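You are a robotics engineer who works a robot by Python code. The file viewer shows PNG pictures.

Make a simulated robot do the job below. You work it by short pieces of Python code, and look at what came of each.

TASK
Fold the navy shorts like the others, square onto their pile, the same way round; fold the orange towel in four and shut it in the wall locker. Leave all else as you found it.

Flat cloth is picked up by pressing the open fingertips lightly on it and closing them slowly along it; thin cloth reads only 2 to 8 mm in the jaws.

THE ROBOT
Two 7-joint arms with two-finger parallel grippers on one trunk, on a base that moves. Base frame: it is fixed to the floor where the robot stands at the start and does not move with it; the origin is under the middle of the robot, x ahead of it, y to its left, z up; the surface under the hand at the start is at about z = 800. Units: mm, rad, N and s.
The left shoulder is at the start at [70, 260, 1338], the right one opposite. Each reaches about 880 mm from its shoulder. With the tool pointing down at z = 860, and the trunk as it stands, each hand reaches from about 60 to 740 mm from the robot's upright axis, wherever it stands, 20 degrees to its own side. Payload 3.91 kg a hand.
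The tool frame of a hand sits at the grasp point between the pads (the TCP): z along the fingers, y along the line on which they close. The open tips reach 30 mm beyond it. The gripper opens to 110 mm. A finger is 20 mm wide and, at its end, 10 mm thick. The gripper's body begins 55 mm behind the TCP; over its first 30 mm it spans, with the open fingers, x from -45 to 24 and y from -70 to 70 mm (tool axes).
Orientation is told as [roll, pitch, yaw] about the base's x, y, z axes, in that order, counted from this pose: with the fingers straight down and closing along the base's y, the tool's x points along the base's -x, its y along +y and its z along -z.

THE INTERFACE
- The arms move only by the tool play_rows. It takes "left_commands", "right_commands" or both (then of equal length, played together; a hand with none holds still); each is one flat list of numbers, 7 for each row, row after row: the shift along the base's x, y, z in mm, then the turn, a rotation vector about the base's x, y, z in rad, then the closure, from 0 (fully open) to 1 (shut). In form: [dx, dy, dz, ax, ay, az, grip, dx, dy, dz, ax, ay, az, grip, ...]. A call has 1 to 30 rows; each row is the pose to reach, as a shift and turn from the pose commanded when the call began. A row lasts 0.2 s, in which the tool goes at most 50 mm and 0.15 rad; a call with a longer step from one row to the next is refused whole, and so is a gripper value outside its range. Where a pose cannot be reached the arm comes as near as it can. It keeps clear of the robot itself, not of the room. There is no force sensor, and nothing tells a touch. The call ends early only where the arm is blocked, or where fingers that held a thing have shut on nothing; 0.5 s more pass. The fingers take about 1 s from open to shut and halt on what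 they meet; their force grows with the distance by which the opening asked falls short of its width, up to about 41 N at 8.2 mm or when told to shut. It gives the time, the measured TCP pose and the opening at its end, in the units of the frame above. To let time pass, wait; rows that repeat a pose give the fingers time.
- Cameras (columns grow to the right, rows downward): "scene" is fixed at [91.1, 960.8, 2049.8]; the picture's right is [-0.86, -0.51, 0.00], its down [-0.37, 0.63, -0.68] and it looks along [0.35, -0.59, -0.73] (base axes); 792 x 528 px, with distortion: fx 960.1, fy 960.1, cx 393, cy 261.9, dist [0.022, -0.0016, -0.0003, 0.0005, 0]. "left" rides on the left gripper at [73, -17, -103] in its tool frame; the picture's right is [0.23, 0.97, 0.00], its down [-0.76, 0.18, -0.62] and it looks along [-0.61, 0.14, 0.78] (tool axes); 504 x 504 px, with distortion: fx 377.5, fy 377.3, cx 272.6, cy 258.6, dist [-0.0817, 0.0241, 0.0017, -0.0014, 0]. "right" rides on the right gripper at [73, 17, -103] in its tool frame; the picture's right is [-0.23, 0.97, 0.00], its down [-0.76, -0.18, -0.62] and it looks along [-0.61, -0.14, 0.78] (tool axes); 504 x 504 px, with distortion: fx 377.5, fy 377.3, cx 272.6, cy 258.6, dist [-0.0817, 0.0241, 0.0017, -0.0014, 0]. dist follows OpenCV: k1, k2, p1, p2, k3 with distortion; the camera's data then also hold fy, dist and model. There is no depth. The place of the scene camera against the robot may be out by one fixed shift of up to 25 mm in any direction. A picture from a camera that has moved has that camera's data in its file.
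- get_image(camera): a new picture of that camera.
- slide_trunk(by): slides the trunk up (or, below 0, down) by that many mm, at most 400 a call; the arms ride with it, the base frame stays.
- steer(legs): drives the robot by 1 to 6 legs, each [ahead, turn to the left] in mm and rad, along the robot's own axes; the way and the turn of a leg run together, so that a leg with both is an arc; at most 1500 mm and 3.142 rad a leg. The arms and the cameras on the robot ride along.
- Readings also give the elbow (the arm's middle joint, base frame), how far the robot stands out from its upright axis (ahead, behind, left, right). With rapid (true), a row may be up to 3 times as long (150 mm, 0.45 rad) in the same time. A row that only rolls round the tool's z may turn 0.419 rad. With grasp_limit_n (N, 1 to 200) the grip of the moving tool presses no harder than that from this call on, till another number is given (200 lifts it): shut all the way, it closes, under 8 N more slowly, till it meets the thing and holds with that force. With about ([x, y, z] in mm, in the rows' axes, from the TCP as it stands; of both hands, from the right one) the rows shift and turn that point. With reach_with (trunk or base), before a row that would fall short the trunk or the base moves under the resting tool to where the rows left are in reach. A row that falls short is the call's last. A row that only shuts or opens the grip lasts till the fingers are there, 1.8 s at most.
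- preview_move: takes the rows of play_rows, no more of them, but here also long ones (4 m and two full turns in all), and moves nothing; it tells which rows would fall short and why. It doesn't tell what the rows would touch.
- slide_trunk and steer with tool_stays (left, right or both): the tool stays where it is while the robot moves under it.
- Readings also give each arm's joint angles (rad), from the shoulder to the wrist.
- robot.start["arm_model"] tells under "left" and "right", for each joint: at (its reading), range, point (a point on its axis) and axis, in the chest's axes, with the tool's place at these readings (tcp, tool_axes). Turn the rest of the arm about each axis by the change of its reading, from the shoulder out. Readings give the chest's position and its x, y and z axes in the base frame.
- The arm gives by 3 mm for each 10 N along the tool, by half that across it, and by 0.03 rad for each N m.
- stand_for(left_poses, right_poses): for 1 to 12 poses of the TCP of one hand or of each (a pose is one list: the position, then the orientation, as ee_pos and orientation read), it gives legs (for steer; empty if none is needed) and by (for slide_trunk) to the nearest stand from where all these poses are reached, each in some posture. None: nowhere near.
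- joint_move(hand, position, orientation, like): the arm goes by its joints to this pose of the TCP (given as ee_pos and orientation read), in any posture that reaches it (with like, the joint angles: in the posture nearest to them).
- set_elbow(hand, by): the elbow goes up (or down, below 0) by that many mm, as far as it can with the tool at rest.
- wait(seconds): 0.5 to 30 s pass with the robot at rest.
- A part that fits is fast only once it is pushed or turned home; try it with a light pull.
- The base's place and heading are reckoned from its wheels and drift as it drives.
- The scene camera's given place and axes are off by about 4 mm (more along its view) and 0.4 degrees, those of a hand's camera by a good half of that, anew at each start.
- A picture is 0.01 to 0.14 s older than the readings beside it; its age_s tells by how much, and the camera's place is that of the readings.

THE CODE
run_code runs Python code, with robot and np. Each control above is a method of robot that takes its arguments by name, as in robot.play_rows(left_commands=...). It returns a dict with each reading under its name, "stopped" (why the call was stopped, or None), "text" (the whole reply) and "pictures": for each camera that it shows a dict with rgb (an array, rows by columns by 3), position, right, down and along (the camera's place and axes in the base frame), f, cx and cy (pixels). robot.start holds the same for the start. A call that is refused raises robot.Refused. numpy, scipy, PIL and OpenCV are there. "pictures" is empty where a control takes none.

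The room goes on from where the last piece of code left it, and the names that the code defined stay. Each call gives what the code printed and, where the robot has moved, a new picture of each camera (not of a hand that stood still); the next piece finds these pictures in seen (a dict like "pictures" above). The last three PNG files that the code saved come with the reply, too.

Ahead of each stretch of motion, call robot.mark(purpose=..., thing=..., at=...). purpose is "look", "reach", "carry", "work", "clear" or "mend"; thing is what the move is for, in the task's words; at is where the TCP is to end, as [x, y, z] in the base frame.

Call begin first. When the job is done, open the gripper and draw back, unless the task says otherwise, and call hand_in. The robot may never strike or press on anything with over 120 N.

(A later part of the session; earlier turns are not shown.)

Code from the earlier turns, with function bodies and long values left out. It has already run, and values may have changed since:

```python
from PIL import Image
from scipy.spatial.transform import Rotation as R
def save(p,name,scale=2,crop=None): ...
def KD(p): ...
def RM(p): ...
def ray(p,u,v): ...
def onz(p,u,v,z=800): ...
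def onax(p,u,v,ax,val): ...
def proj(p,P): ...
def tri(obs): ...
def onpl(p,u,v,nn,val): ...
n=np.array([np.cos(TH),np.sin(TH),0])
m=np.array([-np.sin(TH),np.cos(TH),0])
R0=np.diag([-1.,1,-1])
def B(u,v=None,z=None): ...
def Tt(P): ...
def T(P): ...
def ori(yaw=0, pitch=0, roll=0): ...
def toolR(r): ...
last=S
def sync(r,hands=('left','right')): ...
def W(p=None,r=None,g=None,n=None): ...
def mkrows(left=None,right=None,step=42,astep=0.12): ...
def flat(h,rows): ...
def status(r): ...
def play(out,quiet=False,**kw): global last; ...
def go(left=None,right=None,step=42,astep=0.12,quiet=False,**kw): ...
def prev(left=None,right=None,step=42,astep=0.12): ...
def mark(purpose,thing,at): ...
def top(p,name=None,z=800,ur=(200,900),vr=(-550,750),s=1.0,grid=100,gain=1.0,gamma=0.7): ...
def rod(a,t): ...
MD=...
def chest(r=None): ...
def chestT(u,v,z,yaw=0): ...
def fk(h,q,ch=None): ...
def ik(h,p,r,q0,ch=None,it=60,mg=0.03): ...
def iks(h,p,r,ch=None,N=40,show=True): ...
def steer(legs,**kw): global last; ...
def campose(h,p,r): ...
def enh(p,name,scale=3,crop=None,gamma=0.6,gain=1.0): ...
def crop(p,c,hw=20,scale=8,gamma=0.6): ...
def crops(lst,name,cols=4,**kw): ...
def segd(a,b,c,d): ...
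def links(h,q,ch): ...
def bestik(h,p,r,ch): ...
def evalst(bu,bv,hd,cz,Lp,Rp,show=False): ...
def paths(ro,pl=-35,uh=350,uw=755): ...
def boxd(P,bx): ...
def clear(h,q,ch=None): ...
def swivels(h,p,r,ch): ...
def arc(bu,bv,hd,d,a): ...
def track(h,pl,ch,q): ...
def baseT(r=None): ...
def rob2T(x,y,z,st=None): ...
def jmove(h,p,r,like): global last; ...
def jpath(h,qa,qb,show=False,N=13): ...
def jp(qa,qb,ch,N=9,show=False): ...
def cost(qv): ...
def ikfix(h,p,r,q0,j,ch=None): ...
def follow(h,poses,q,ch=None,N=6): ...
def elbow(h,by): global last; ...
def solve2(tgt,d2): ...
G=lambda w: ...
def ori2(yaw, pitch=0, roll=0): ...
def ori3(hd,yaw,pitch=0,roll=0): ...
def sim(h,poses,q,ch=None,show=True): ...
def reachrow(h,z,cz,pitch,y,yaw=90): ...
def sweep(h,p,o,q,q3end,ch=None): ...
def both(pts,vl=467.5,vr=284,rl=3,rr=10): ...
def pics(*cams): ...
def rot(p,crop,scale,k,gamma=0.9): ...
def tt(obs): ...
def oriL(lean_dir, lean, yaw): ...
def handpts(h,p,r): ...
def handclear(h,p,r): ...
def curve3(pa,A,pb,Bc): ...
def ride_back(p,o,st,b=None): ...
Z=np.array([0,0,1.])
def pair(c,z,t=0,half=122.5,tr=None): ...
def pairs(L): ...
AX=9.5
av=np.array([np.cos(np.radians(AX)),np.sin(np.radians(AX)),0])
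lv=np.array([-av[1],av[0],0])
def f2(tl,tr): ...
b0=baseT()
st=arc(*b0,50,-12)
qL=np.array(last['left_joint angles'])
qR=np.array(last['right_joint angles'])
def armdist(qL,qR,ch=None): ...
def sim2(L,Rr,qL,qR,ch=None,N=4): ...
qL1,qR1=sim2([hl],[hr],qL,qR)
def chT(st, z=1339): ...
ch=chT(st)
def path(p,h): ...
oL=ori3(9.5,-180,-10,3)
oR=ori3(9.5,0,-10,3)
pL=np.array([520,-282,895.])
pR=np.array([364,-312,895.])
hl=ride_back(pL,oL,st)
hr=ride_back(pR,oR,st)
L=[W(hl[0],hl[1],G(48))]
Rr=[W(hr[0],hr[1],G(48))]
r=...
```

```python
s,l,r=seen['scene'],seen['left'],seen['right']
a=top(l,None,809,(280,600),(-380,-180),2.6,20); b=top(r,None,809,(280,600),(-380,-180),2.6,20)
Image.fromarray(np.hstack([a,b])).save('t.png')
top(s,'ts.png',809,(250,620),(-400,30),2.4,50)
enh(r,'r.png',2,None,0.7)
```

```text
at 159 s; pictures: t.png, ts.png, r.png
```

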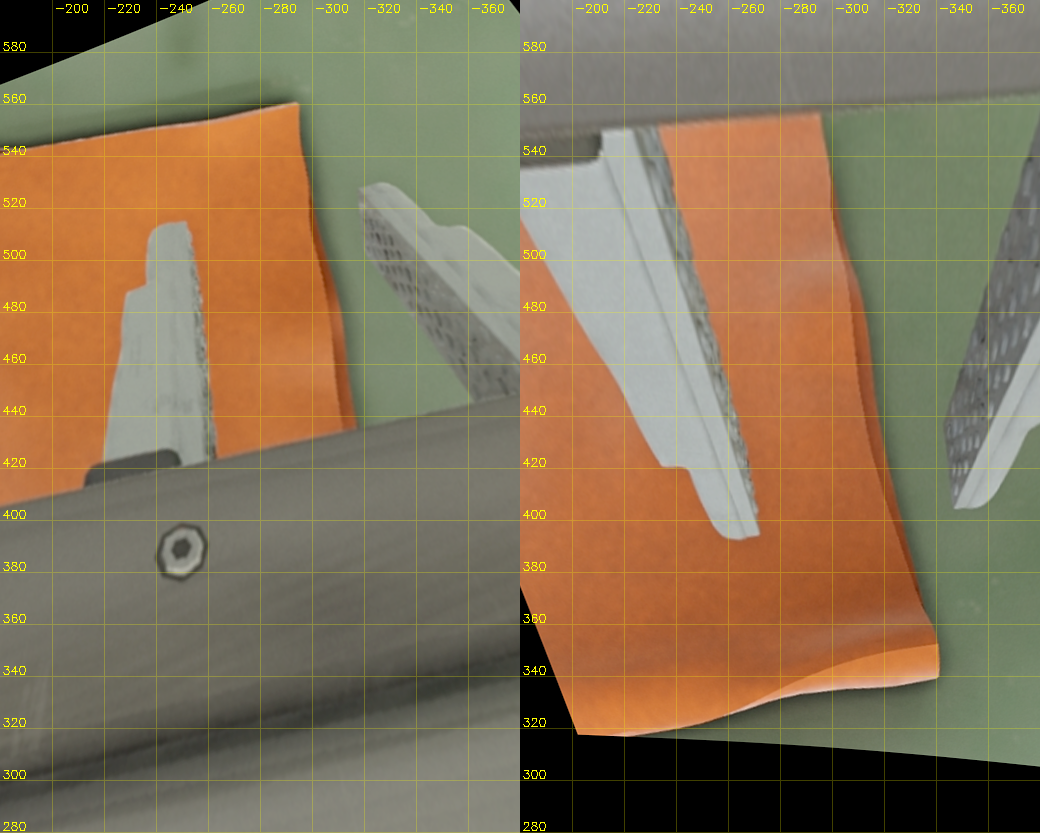

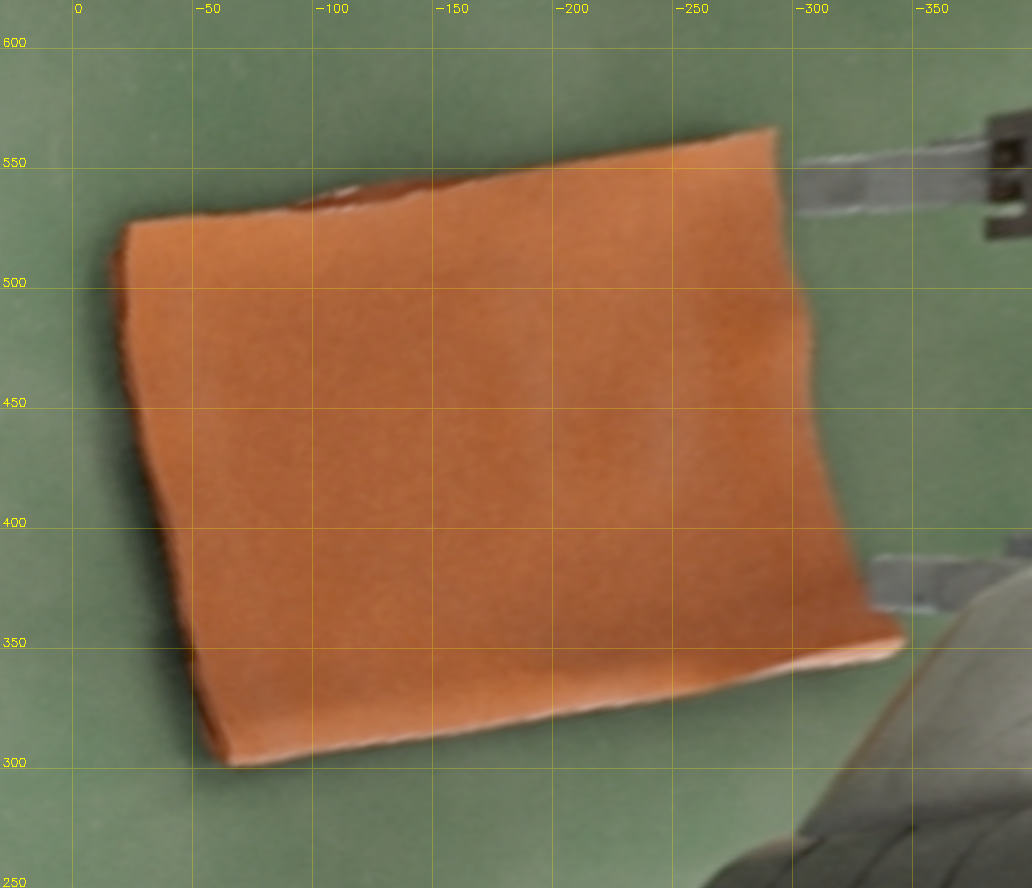

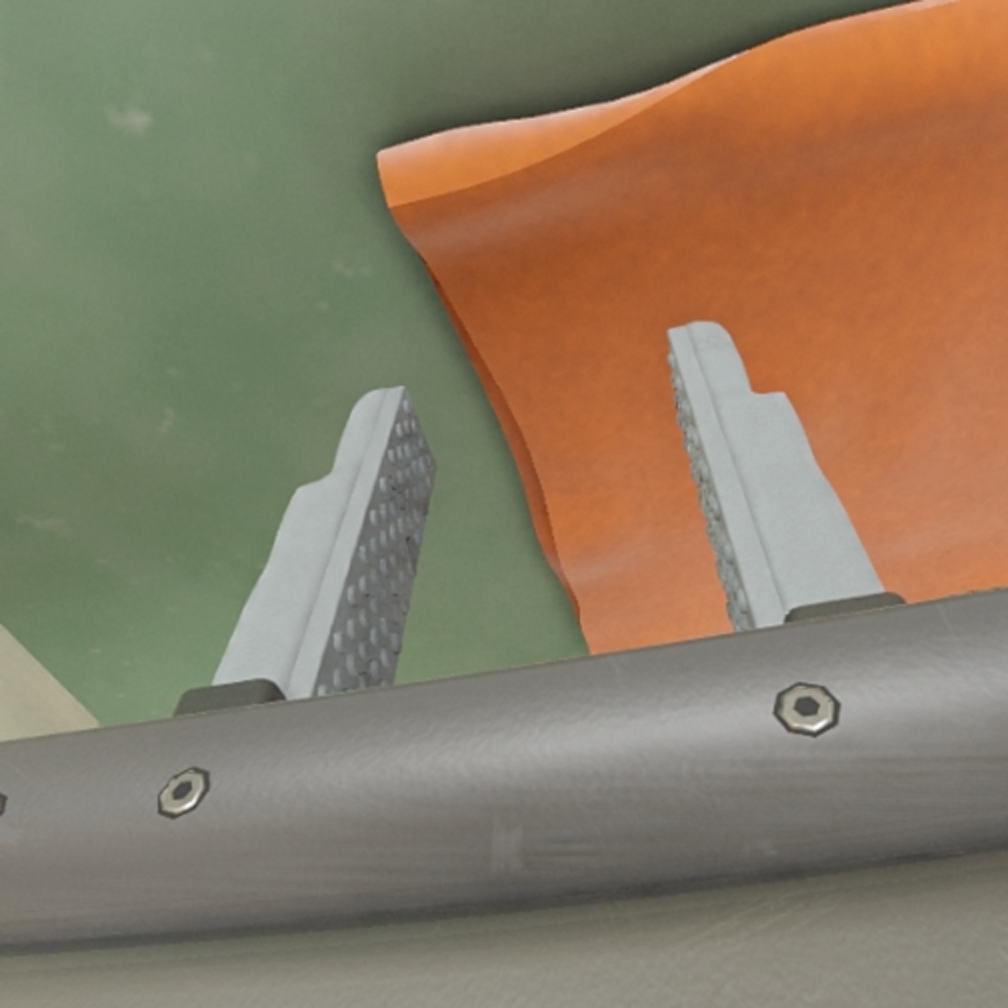

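```python
oL=ori3(9.5,-180,-10,5); oR=ori3(9.5,0,-10,5)
gL=np.array([517,-284,832.]); gR=np.array([370.5,-316,832.])
mark('reach','orange towel',gL)
r=go([W(gL+12*Z,oL,G(52),3),W(gL,n=3)],[W(gR+12*Z,oR,G(52),3),W(gR,n=3)])
```

```text
left tcp [ 516.6 -282.8  834.3] ypr [-170.6    9.9   -5.1] w 50.4 elbow [ 407.2 -118.1 1208. ] q [1.243, -0.323, -2.251, 0.548, -1.11, 0.134, 0.185]
right tcp [ 370.5 -314.9  834.3] ypr [  9.6 -10.1   5. ] w 51.6 elbow [ 172.4 -508.2 1164. ] q [1.089, 0.291, -1.7, 1.524, -1.052, -0.442, 1.953]
t 160.9 base [8.0, -14.4, -0.402] chest z 1339.8 stopped None
at 161 s; pictures: scene, right, left
```

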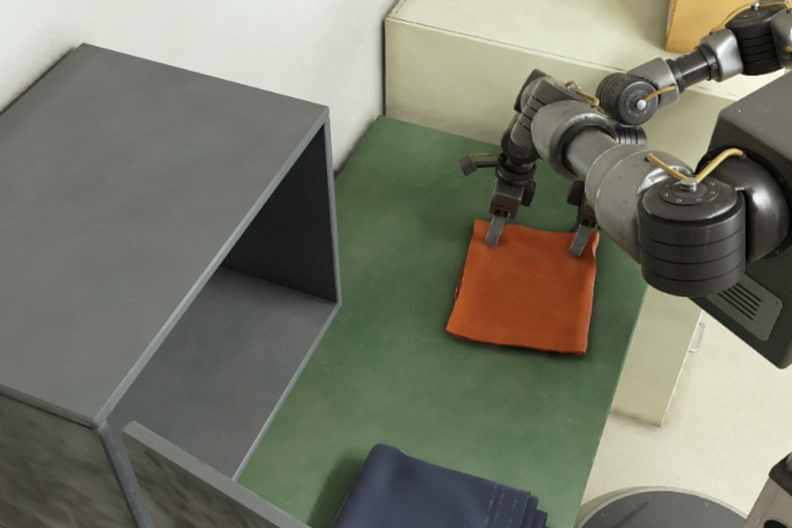

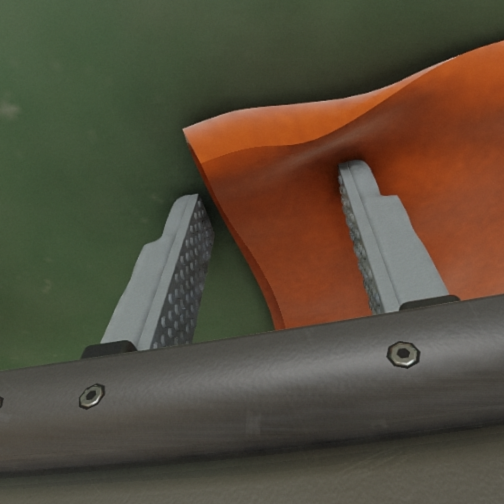

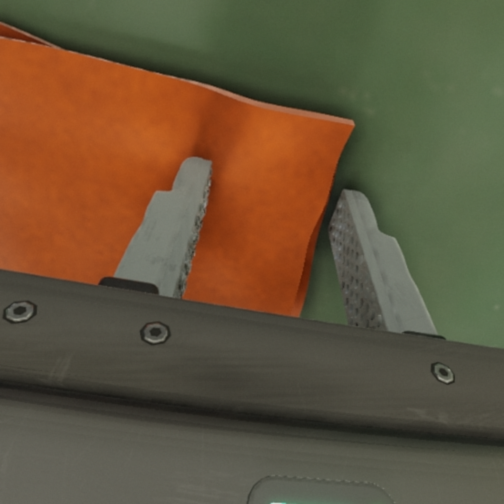

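```python
oL2=ori3(9.5,-180,-10,8); oR2=ori3(9.5,0,-10,8)
mark('work','orange towel',gL+20*lv)
r=go([W(gL+15.5*lv-1*Z,oL2,G(18),6),W(gL+19.5*lv-0.5*Z,None,1.0,3),W(n=2)],[W(gR+15.5*lv-1*Z,oR2,G(18),6),W(gR+19.5*lv-0.5*Z,None,1.0,3),W(n=2)])
```

```text
left tcp [ 512.3 -264.9  835.5] ypr [-170.7   10.    -8.3] w 9.8 elbow [ 415.  -113.2 1211. ] q [1.253, -0.3, -2.234, 0.607, -1.162, 0.113, 0.202]
right tcp [ 366.8 -296.8  835.5] ypr [  9.2 -10.4   7.9] w 10.6 elbow [ 170.7 -506.  1158. ] q [1.07, 0.286, -1.681, 1.539, -1.045, -0.424, 1.96]
t 163.2 base [8.0, -14.4, -0.402] chest z 1339.6 stopped None
at 163 s; pictures: scene, right, left
```

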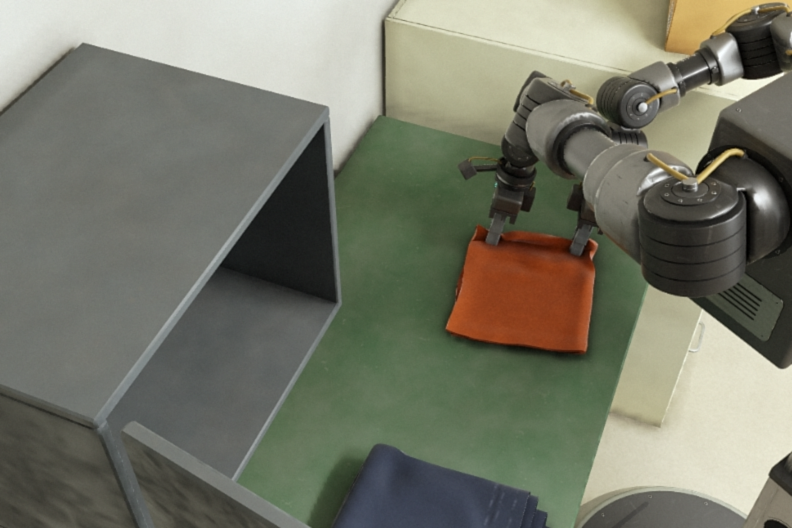

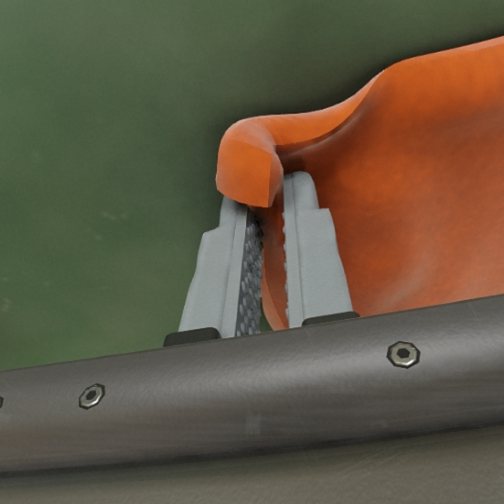

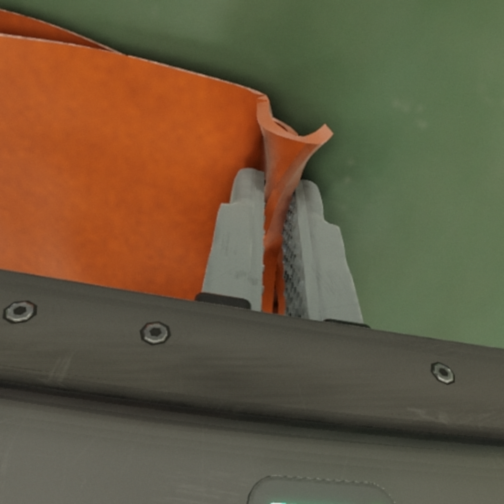

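```python
s,l,r=seen['scene'],seen['left'],seen['right']
enh(l,'l.png',5,(190,70,390,330),0.7); enh(r,'r.png',5,(180,80,380,340),0.7); enh(s,'s.png',6,(440,200,620,370),0.7)
```

```text
at 163 s; pictures: l.png, r.png, s.png
```

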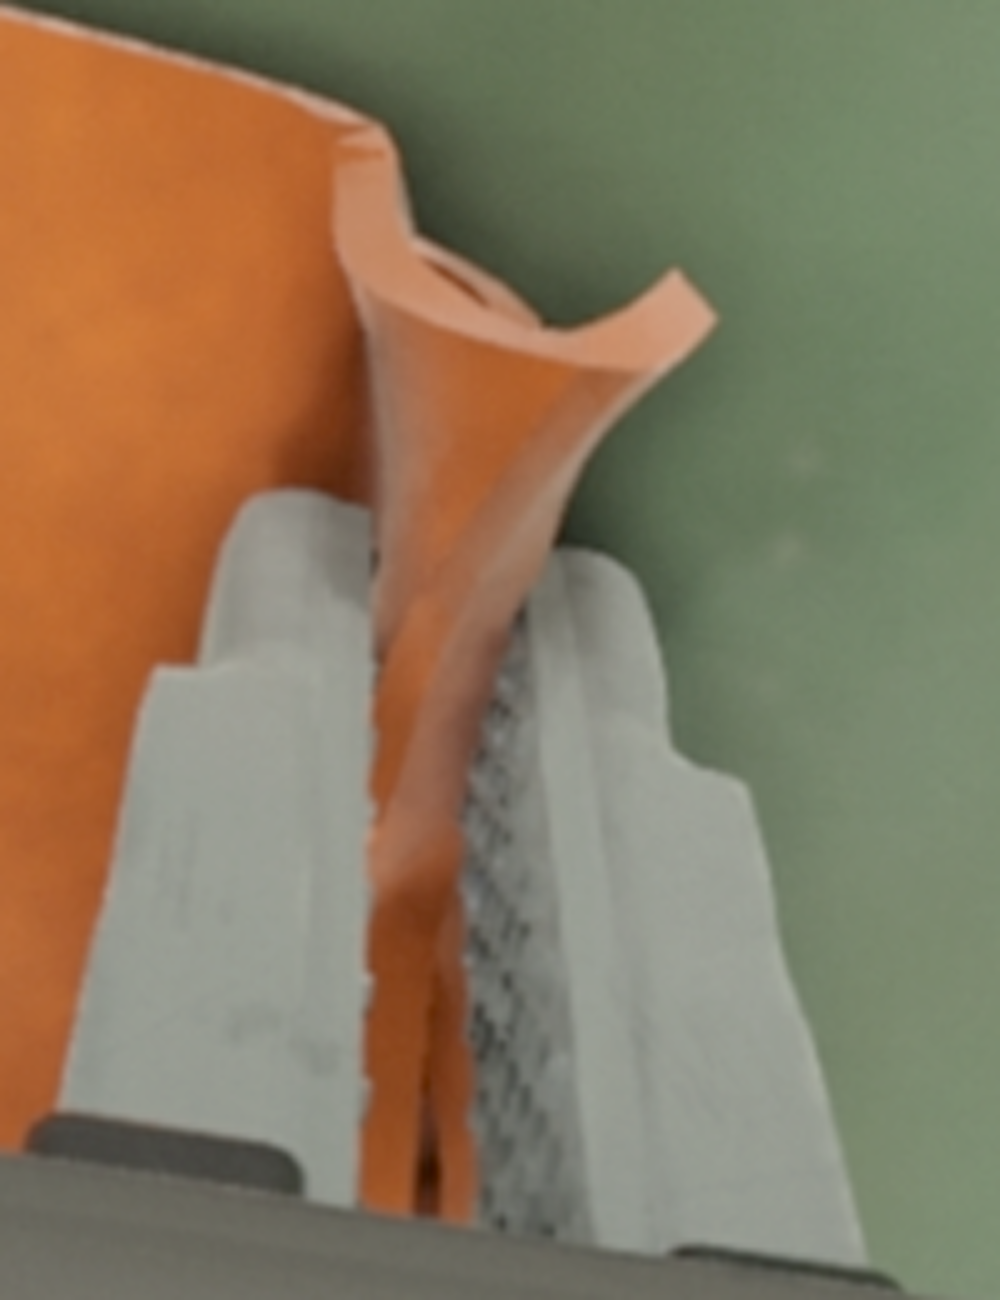

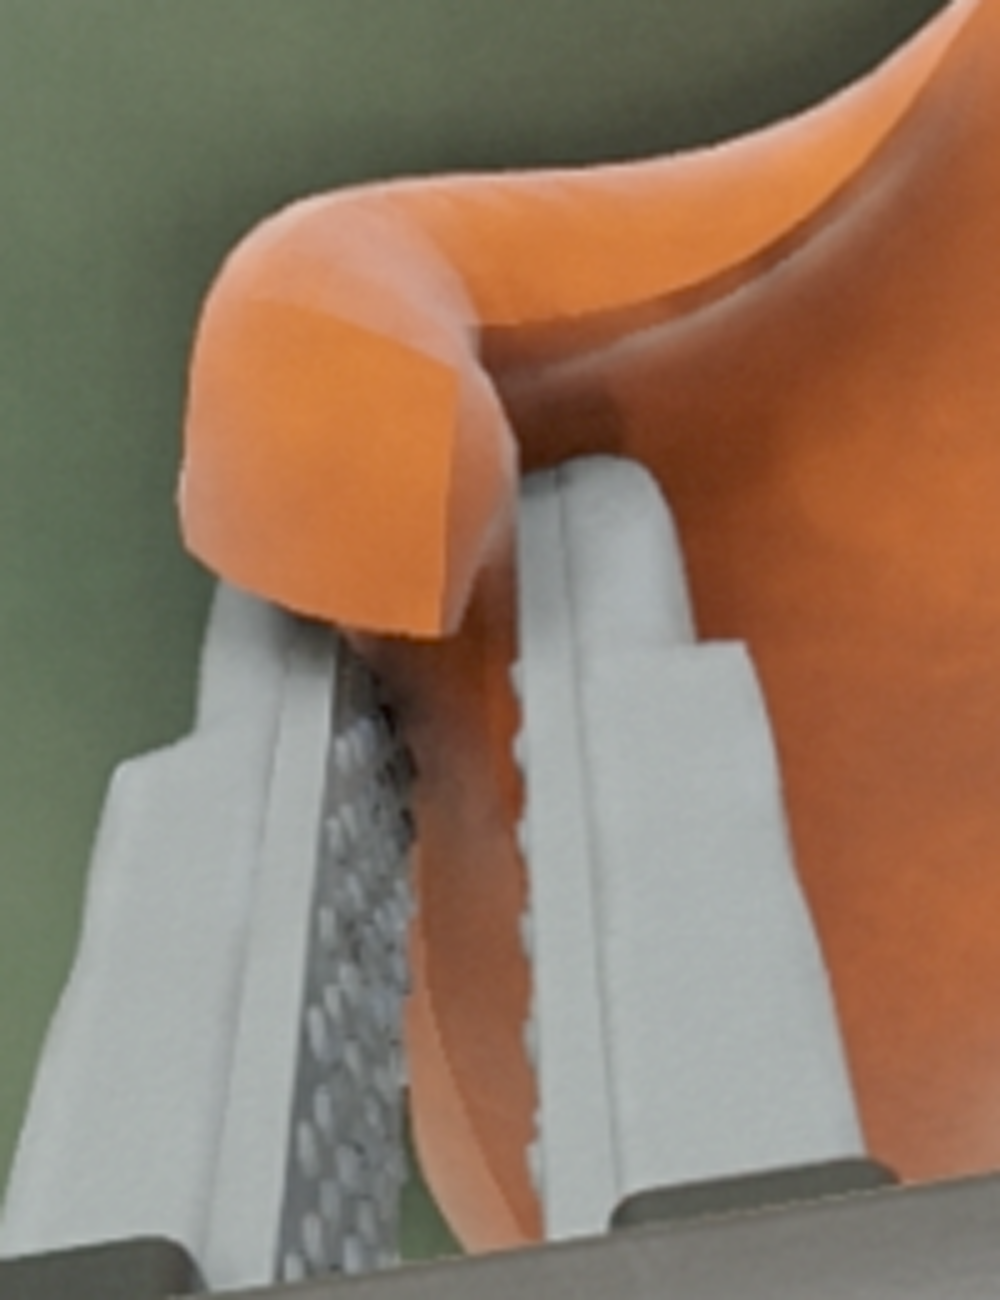

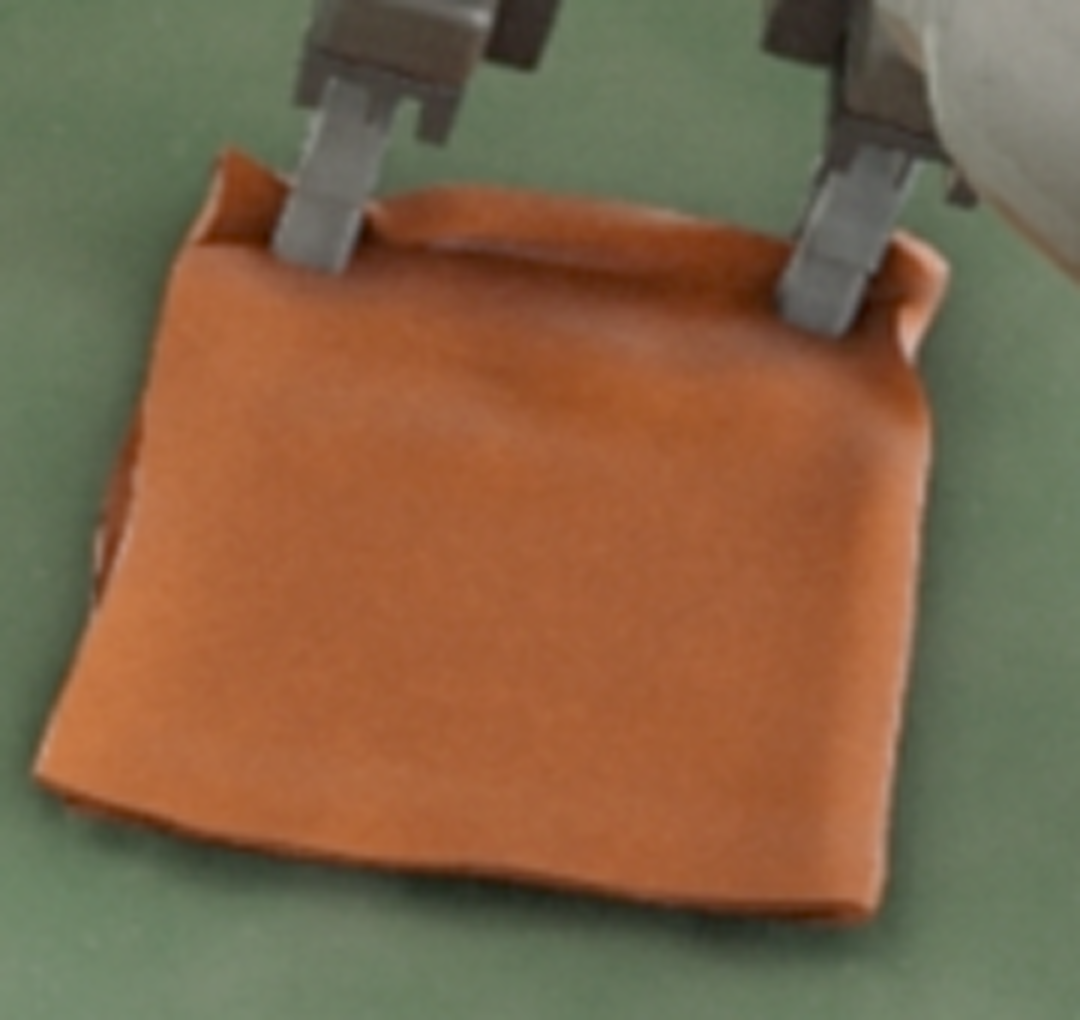

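```python
def tipoff(o): 
    d=toolR(o)@np.array([0,0,30.]); return np.array([d@n,d@m,d[2]])
def tipsT(h): return Tt(last[h+'_ee_pos'])+tipoff(R.from_euler('xyz',last[h+'_orientation']))
tL,tR=tipsT('left'),tipsT('right'); print(tL,tR,tL@av,tL@lv,tR@av,tR@lv)
aL,aR=tL@av,tR@av
def fp(h,a,lat,z,roll,pitch=-10,g=None,n_=None):
    o=ori3(9.5,-180 if h=='left' else 0,pitch,roll); return W(a*av+lat*lv+z*Z-tipoff(o),o,g,n_)
pts=[(-325,853,7,3),(-290,885,5,2),(-245,897,2,2),(-200,885,-1,2),(-165,855,-4,2),(-150,838,-5,2)]
L=[fp('left',aL,la+3*(1-i/5),z,ro,n_=k) for i,(la,z,ro,k) in enumerate(pts)]
Rr=[fp('right',aR,la-3*(1-i/5),z,ro,n_=k) for i,(la,z,ro,k) in enumerate(pts)]
r=prev(L,Rr)
if 'every row' in r['text']:
    mark('work','orange towel',Tt(L[-1]['p']))
    r=go(L,Rr)
```

```text
[ 516.69815693 -259.78908124  806.26821822] [ 371.38541966 -291.88273629  806.27062271] 466.7343866361429 -341.50602401500663 318.11754521698947 -349.17601450823435
13 rows; every row is in reach
left tcp [478.9 -68.1 867.7] ypr [-170.4   10.1    5. ] w 8.2 elbow [ 563.3  106.7 1246. ] q [1.347, 0.421, -2.093, 1.909, -1.072, -0.585, 0.583]
right tcp [332.6 -92.4 868.1] ypr [  9.3 -10.2  -5.1] w 9.0 elbow [ 286.6 -300.6 1204. ] q [1.206, -0.358, -2.019, 1.59, -1.299, -0.543, 2.861]
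t 166.5 base [7.9, -14.3, -0.402] chest z 1339.7 stopped None
at 166 s; pictures: scene, right, left
```

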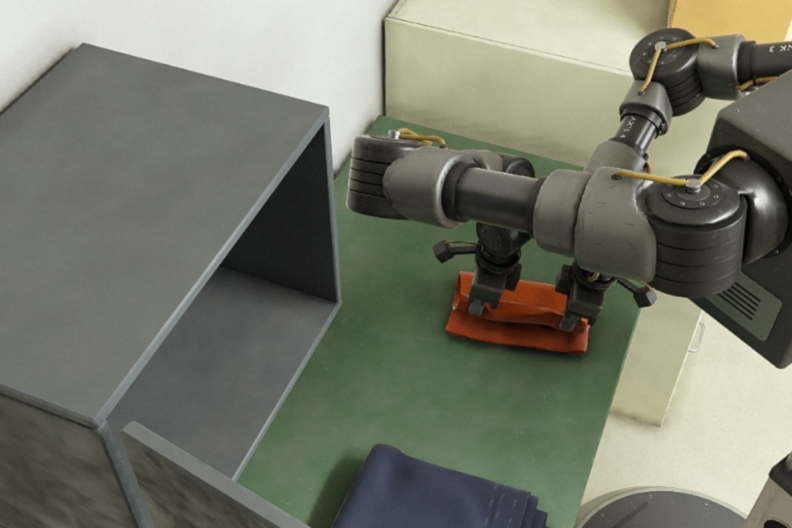

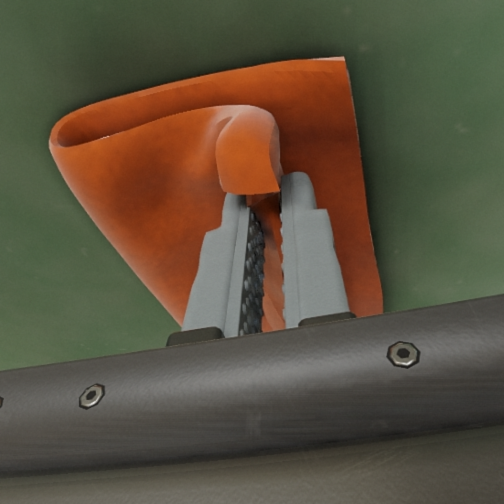

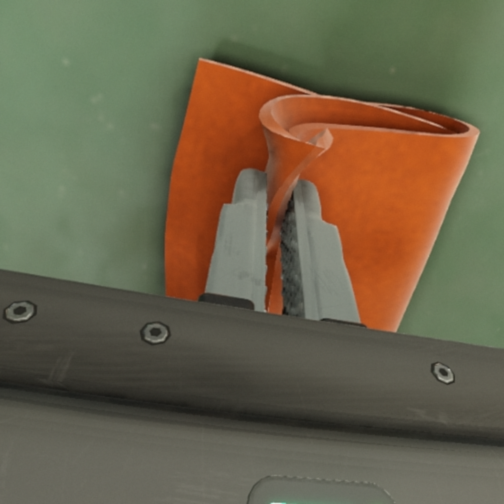

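```python
s,l,r=seen['scene'],seen['left'],seen['right']
a=top(l,None,809,(270,590),(-230,0),2.4,20); b=top(r,None,809,(270,590),(-230,0),2.4,20)
Image.fromarray(np.hstack([a,b])).save('t.png')
enh(l,'l.png',3.5,(150,40,500,340),0.7); enh(s,'s.png',6,(430,250,610,370),0.7)
def al(p,u,v,z): 
    q=Tt(onz(p,u,v,z)); return np.round([q@av,q@lv],1)
print('far corner',al(l,199,58,809),'edge',al(l,175,150,809),al(l,165,250,809),'fold',al(l,478,131,815))
print('near corner',al(r,345,58,812),'edge',al(r,358,150,809),al(r,378,280,809),'fold',al(r,50,135,818))
tL,tR=tipsT('left'),tipsT('right'); print(tL,tR,tL@av,tL@lv,tR@av,tR@lv)
```

```text
far corner [ 510.2 -112.6] edge [ 471.2 -107. ] [ 420.2 -106.7] fold [ 507.9 -242.5]
near corner [ 280.5 -113.5] edge [ 322.6 -112.2] [ 420.2 -107.4] fold [ 280.2 -237.4]
[484.47851538 -69.80716552 838.27515246] [338.28643129 -94.21140789 838.69086701] 466.3126784288289 -148.81182128805057 318.09766905643573 -148.75272068378618
at 166 s; pictures: t.png, l.png, s.png
```

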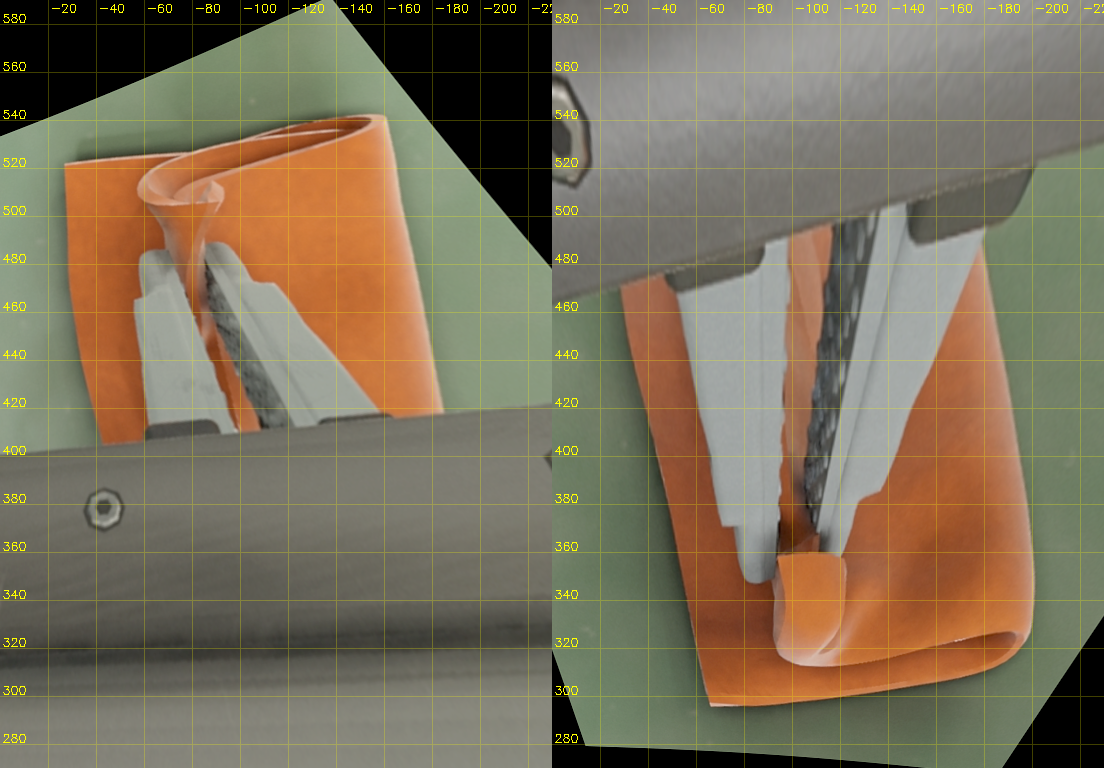

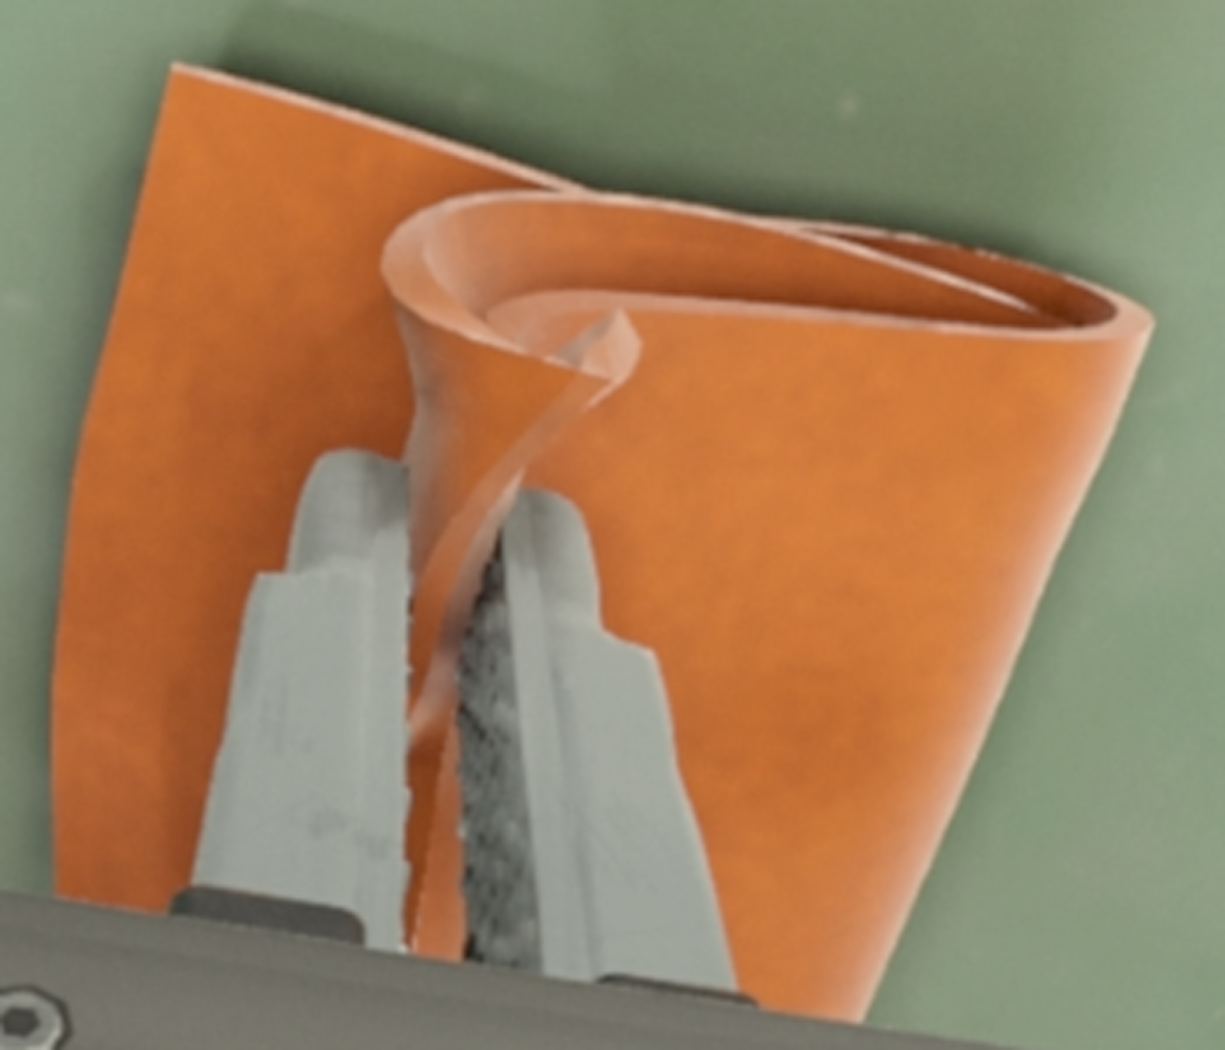

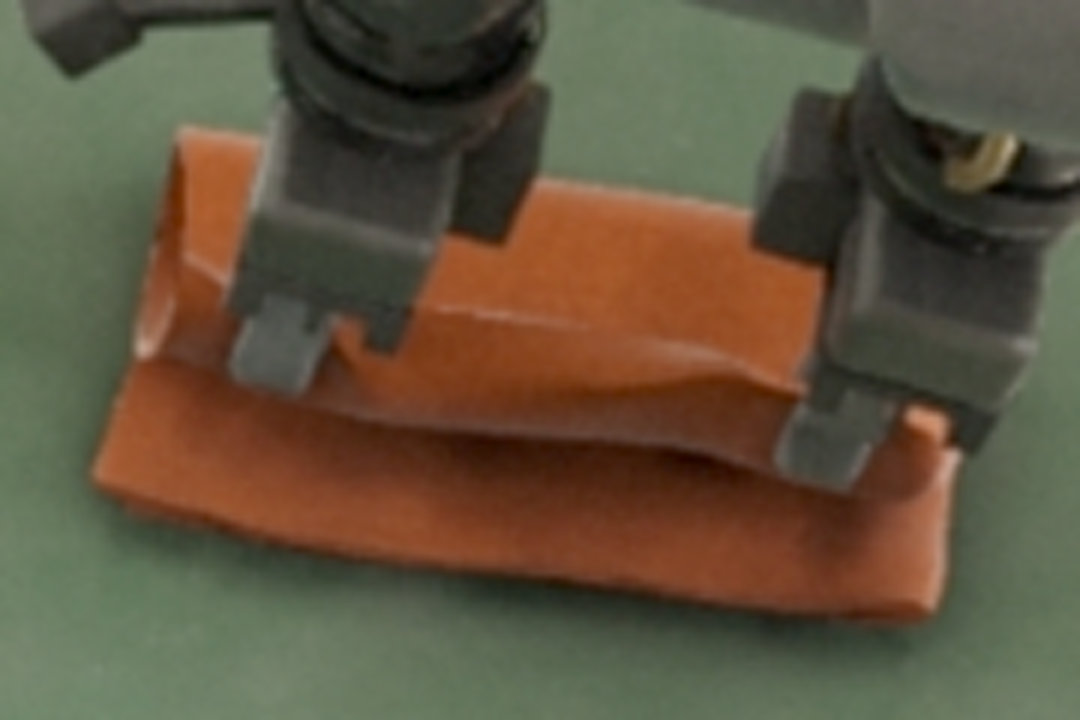

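```python
L=[fp('left',aL,-147,821,-6,n_=3),fp('left',aL,-147+23,823,-3,g=G(54),n_=5)]
Rr=[fp('right',aR,-148,821,-6,n_=3),fp('right',aR,-148+23,823,-3,g=G(54),n_=5)]
r=prev(L,Rr)
if 'every row' in r['text']:
    mark('work','orange towel',Tt(L[-1]['p']))
    r=go(L,Rr)
```

```text
8 rows; every row is in reach
left tcp [475.  -43.5 853.4] ypr [-170.4    9.9    3.3] w 54.4 elbow [ 563.4  120.9 1235. ] q [1.314, 0.454, -2.11, 1.918, -1.065, -0.606, 0.564]
right tcp [328.5 -68.4 853.1] ypr [  9.5 -10.   -3.3] w 54.0 elbow [ 281.7 -285.6 1190. ] q [1.154, -0.387, -2.03, 1.527, -1.257, -0.555, 2.81]
t 168.5 base [7.9, -14.3, -0.402] chest z 1339.7 stopped None
at 169 s; pictures: scene, right, left
```

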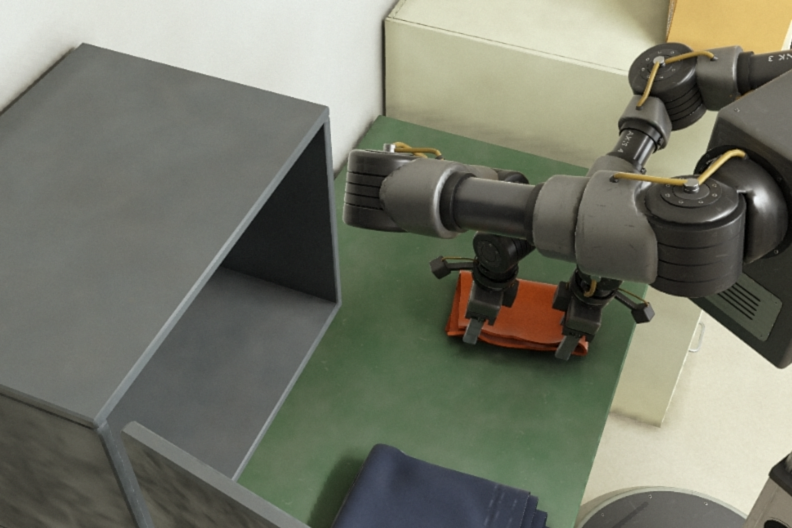

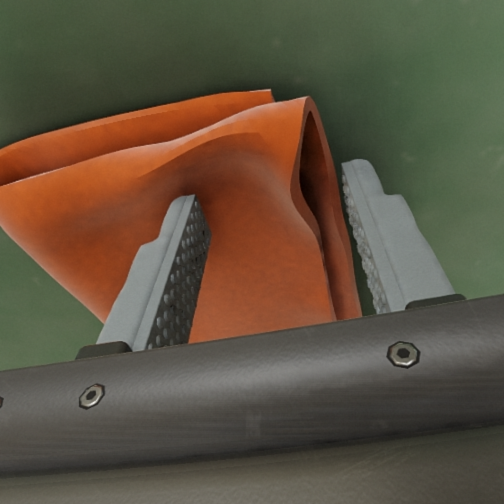

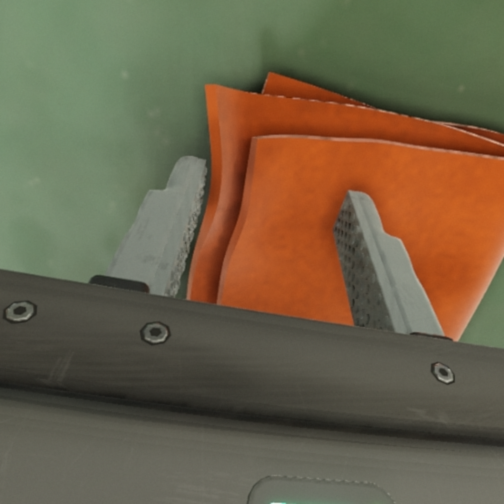

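```python
s,l,r=seen['scene'],seen['left'],seen['right']
enh(l,'l.png',3,(150,40,504,350),0.7); enh(r,'r.png',3,(0,60,400,350),0.7); enh(s,'s.png',6,(430,250,610,370),0.7)
print('far bottom corner',al(l,268,72,809),'3rd layer',al(l,205,84,818),al(l,205,84,825),'edge',al(l,188,295,814),'top layer',al(l,253,137,822),al(l,217,300,818))
print('near bottom corner',al(r,272,89,812),'top',al(r,308,97,828),al(r,308,97,838),'edges',al(r,335,318,818),al(r,360,318,814))
```

```text
far bottom corner [ 510.9 -112.9] 3rd layer [502.6 -90.6] [503.2 -91. ] edge [407.1 -94.9] top layer [ 488.  -110.9] [ 409.1 -108.9]
near bottom corner [ 279.1 -114.4] top [ 277.  -102.3] [ 272.2 -102. ] edges [ 420.3 -109.5] [430.2 -94.6]
at 169 s; pictures: l.png, r.png, s.png
```

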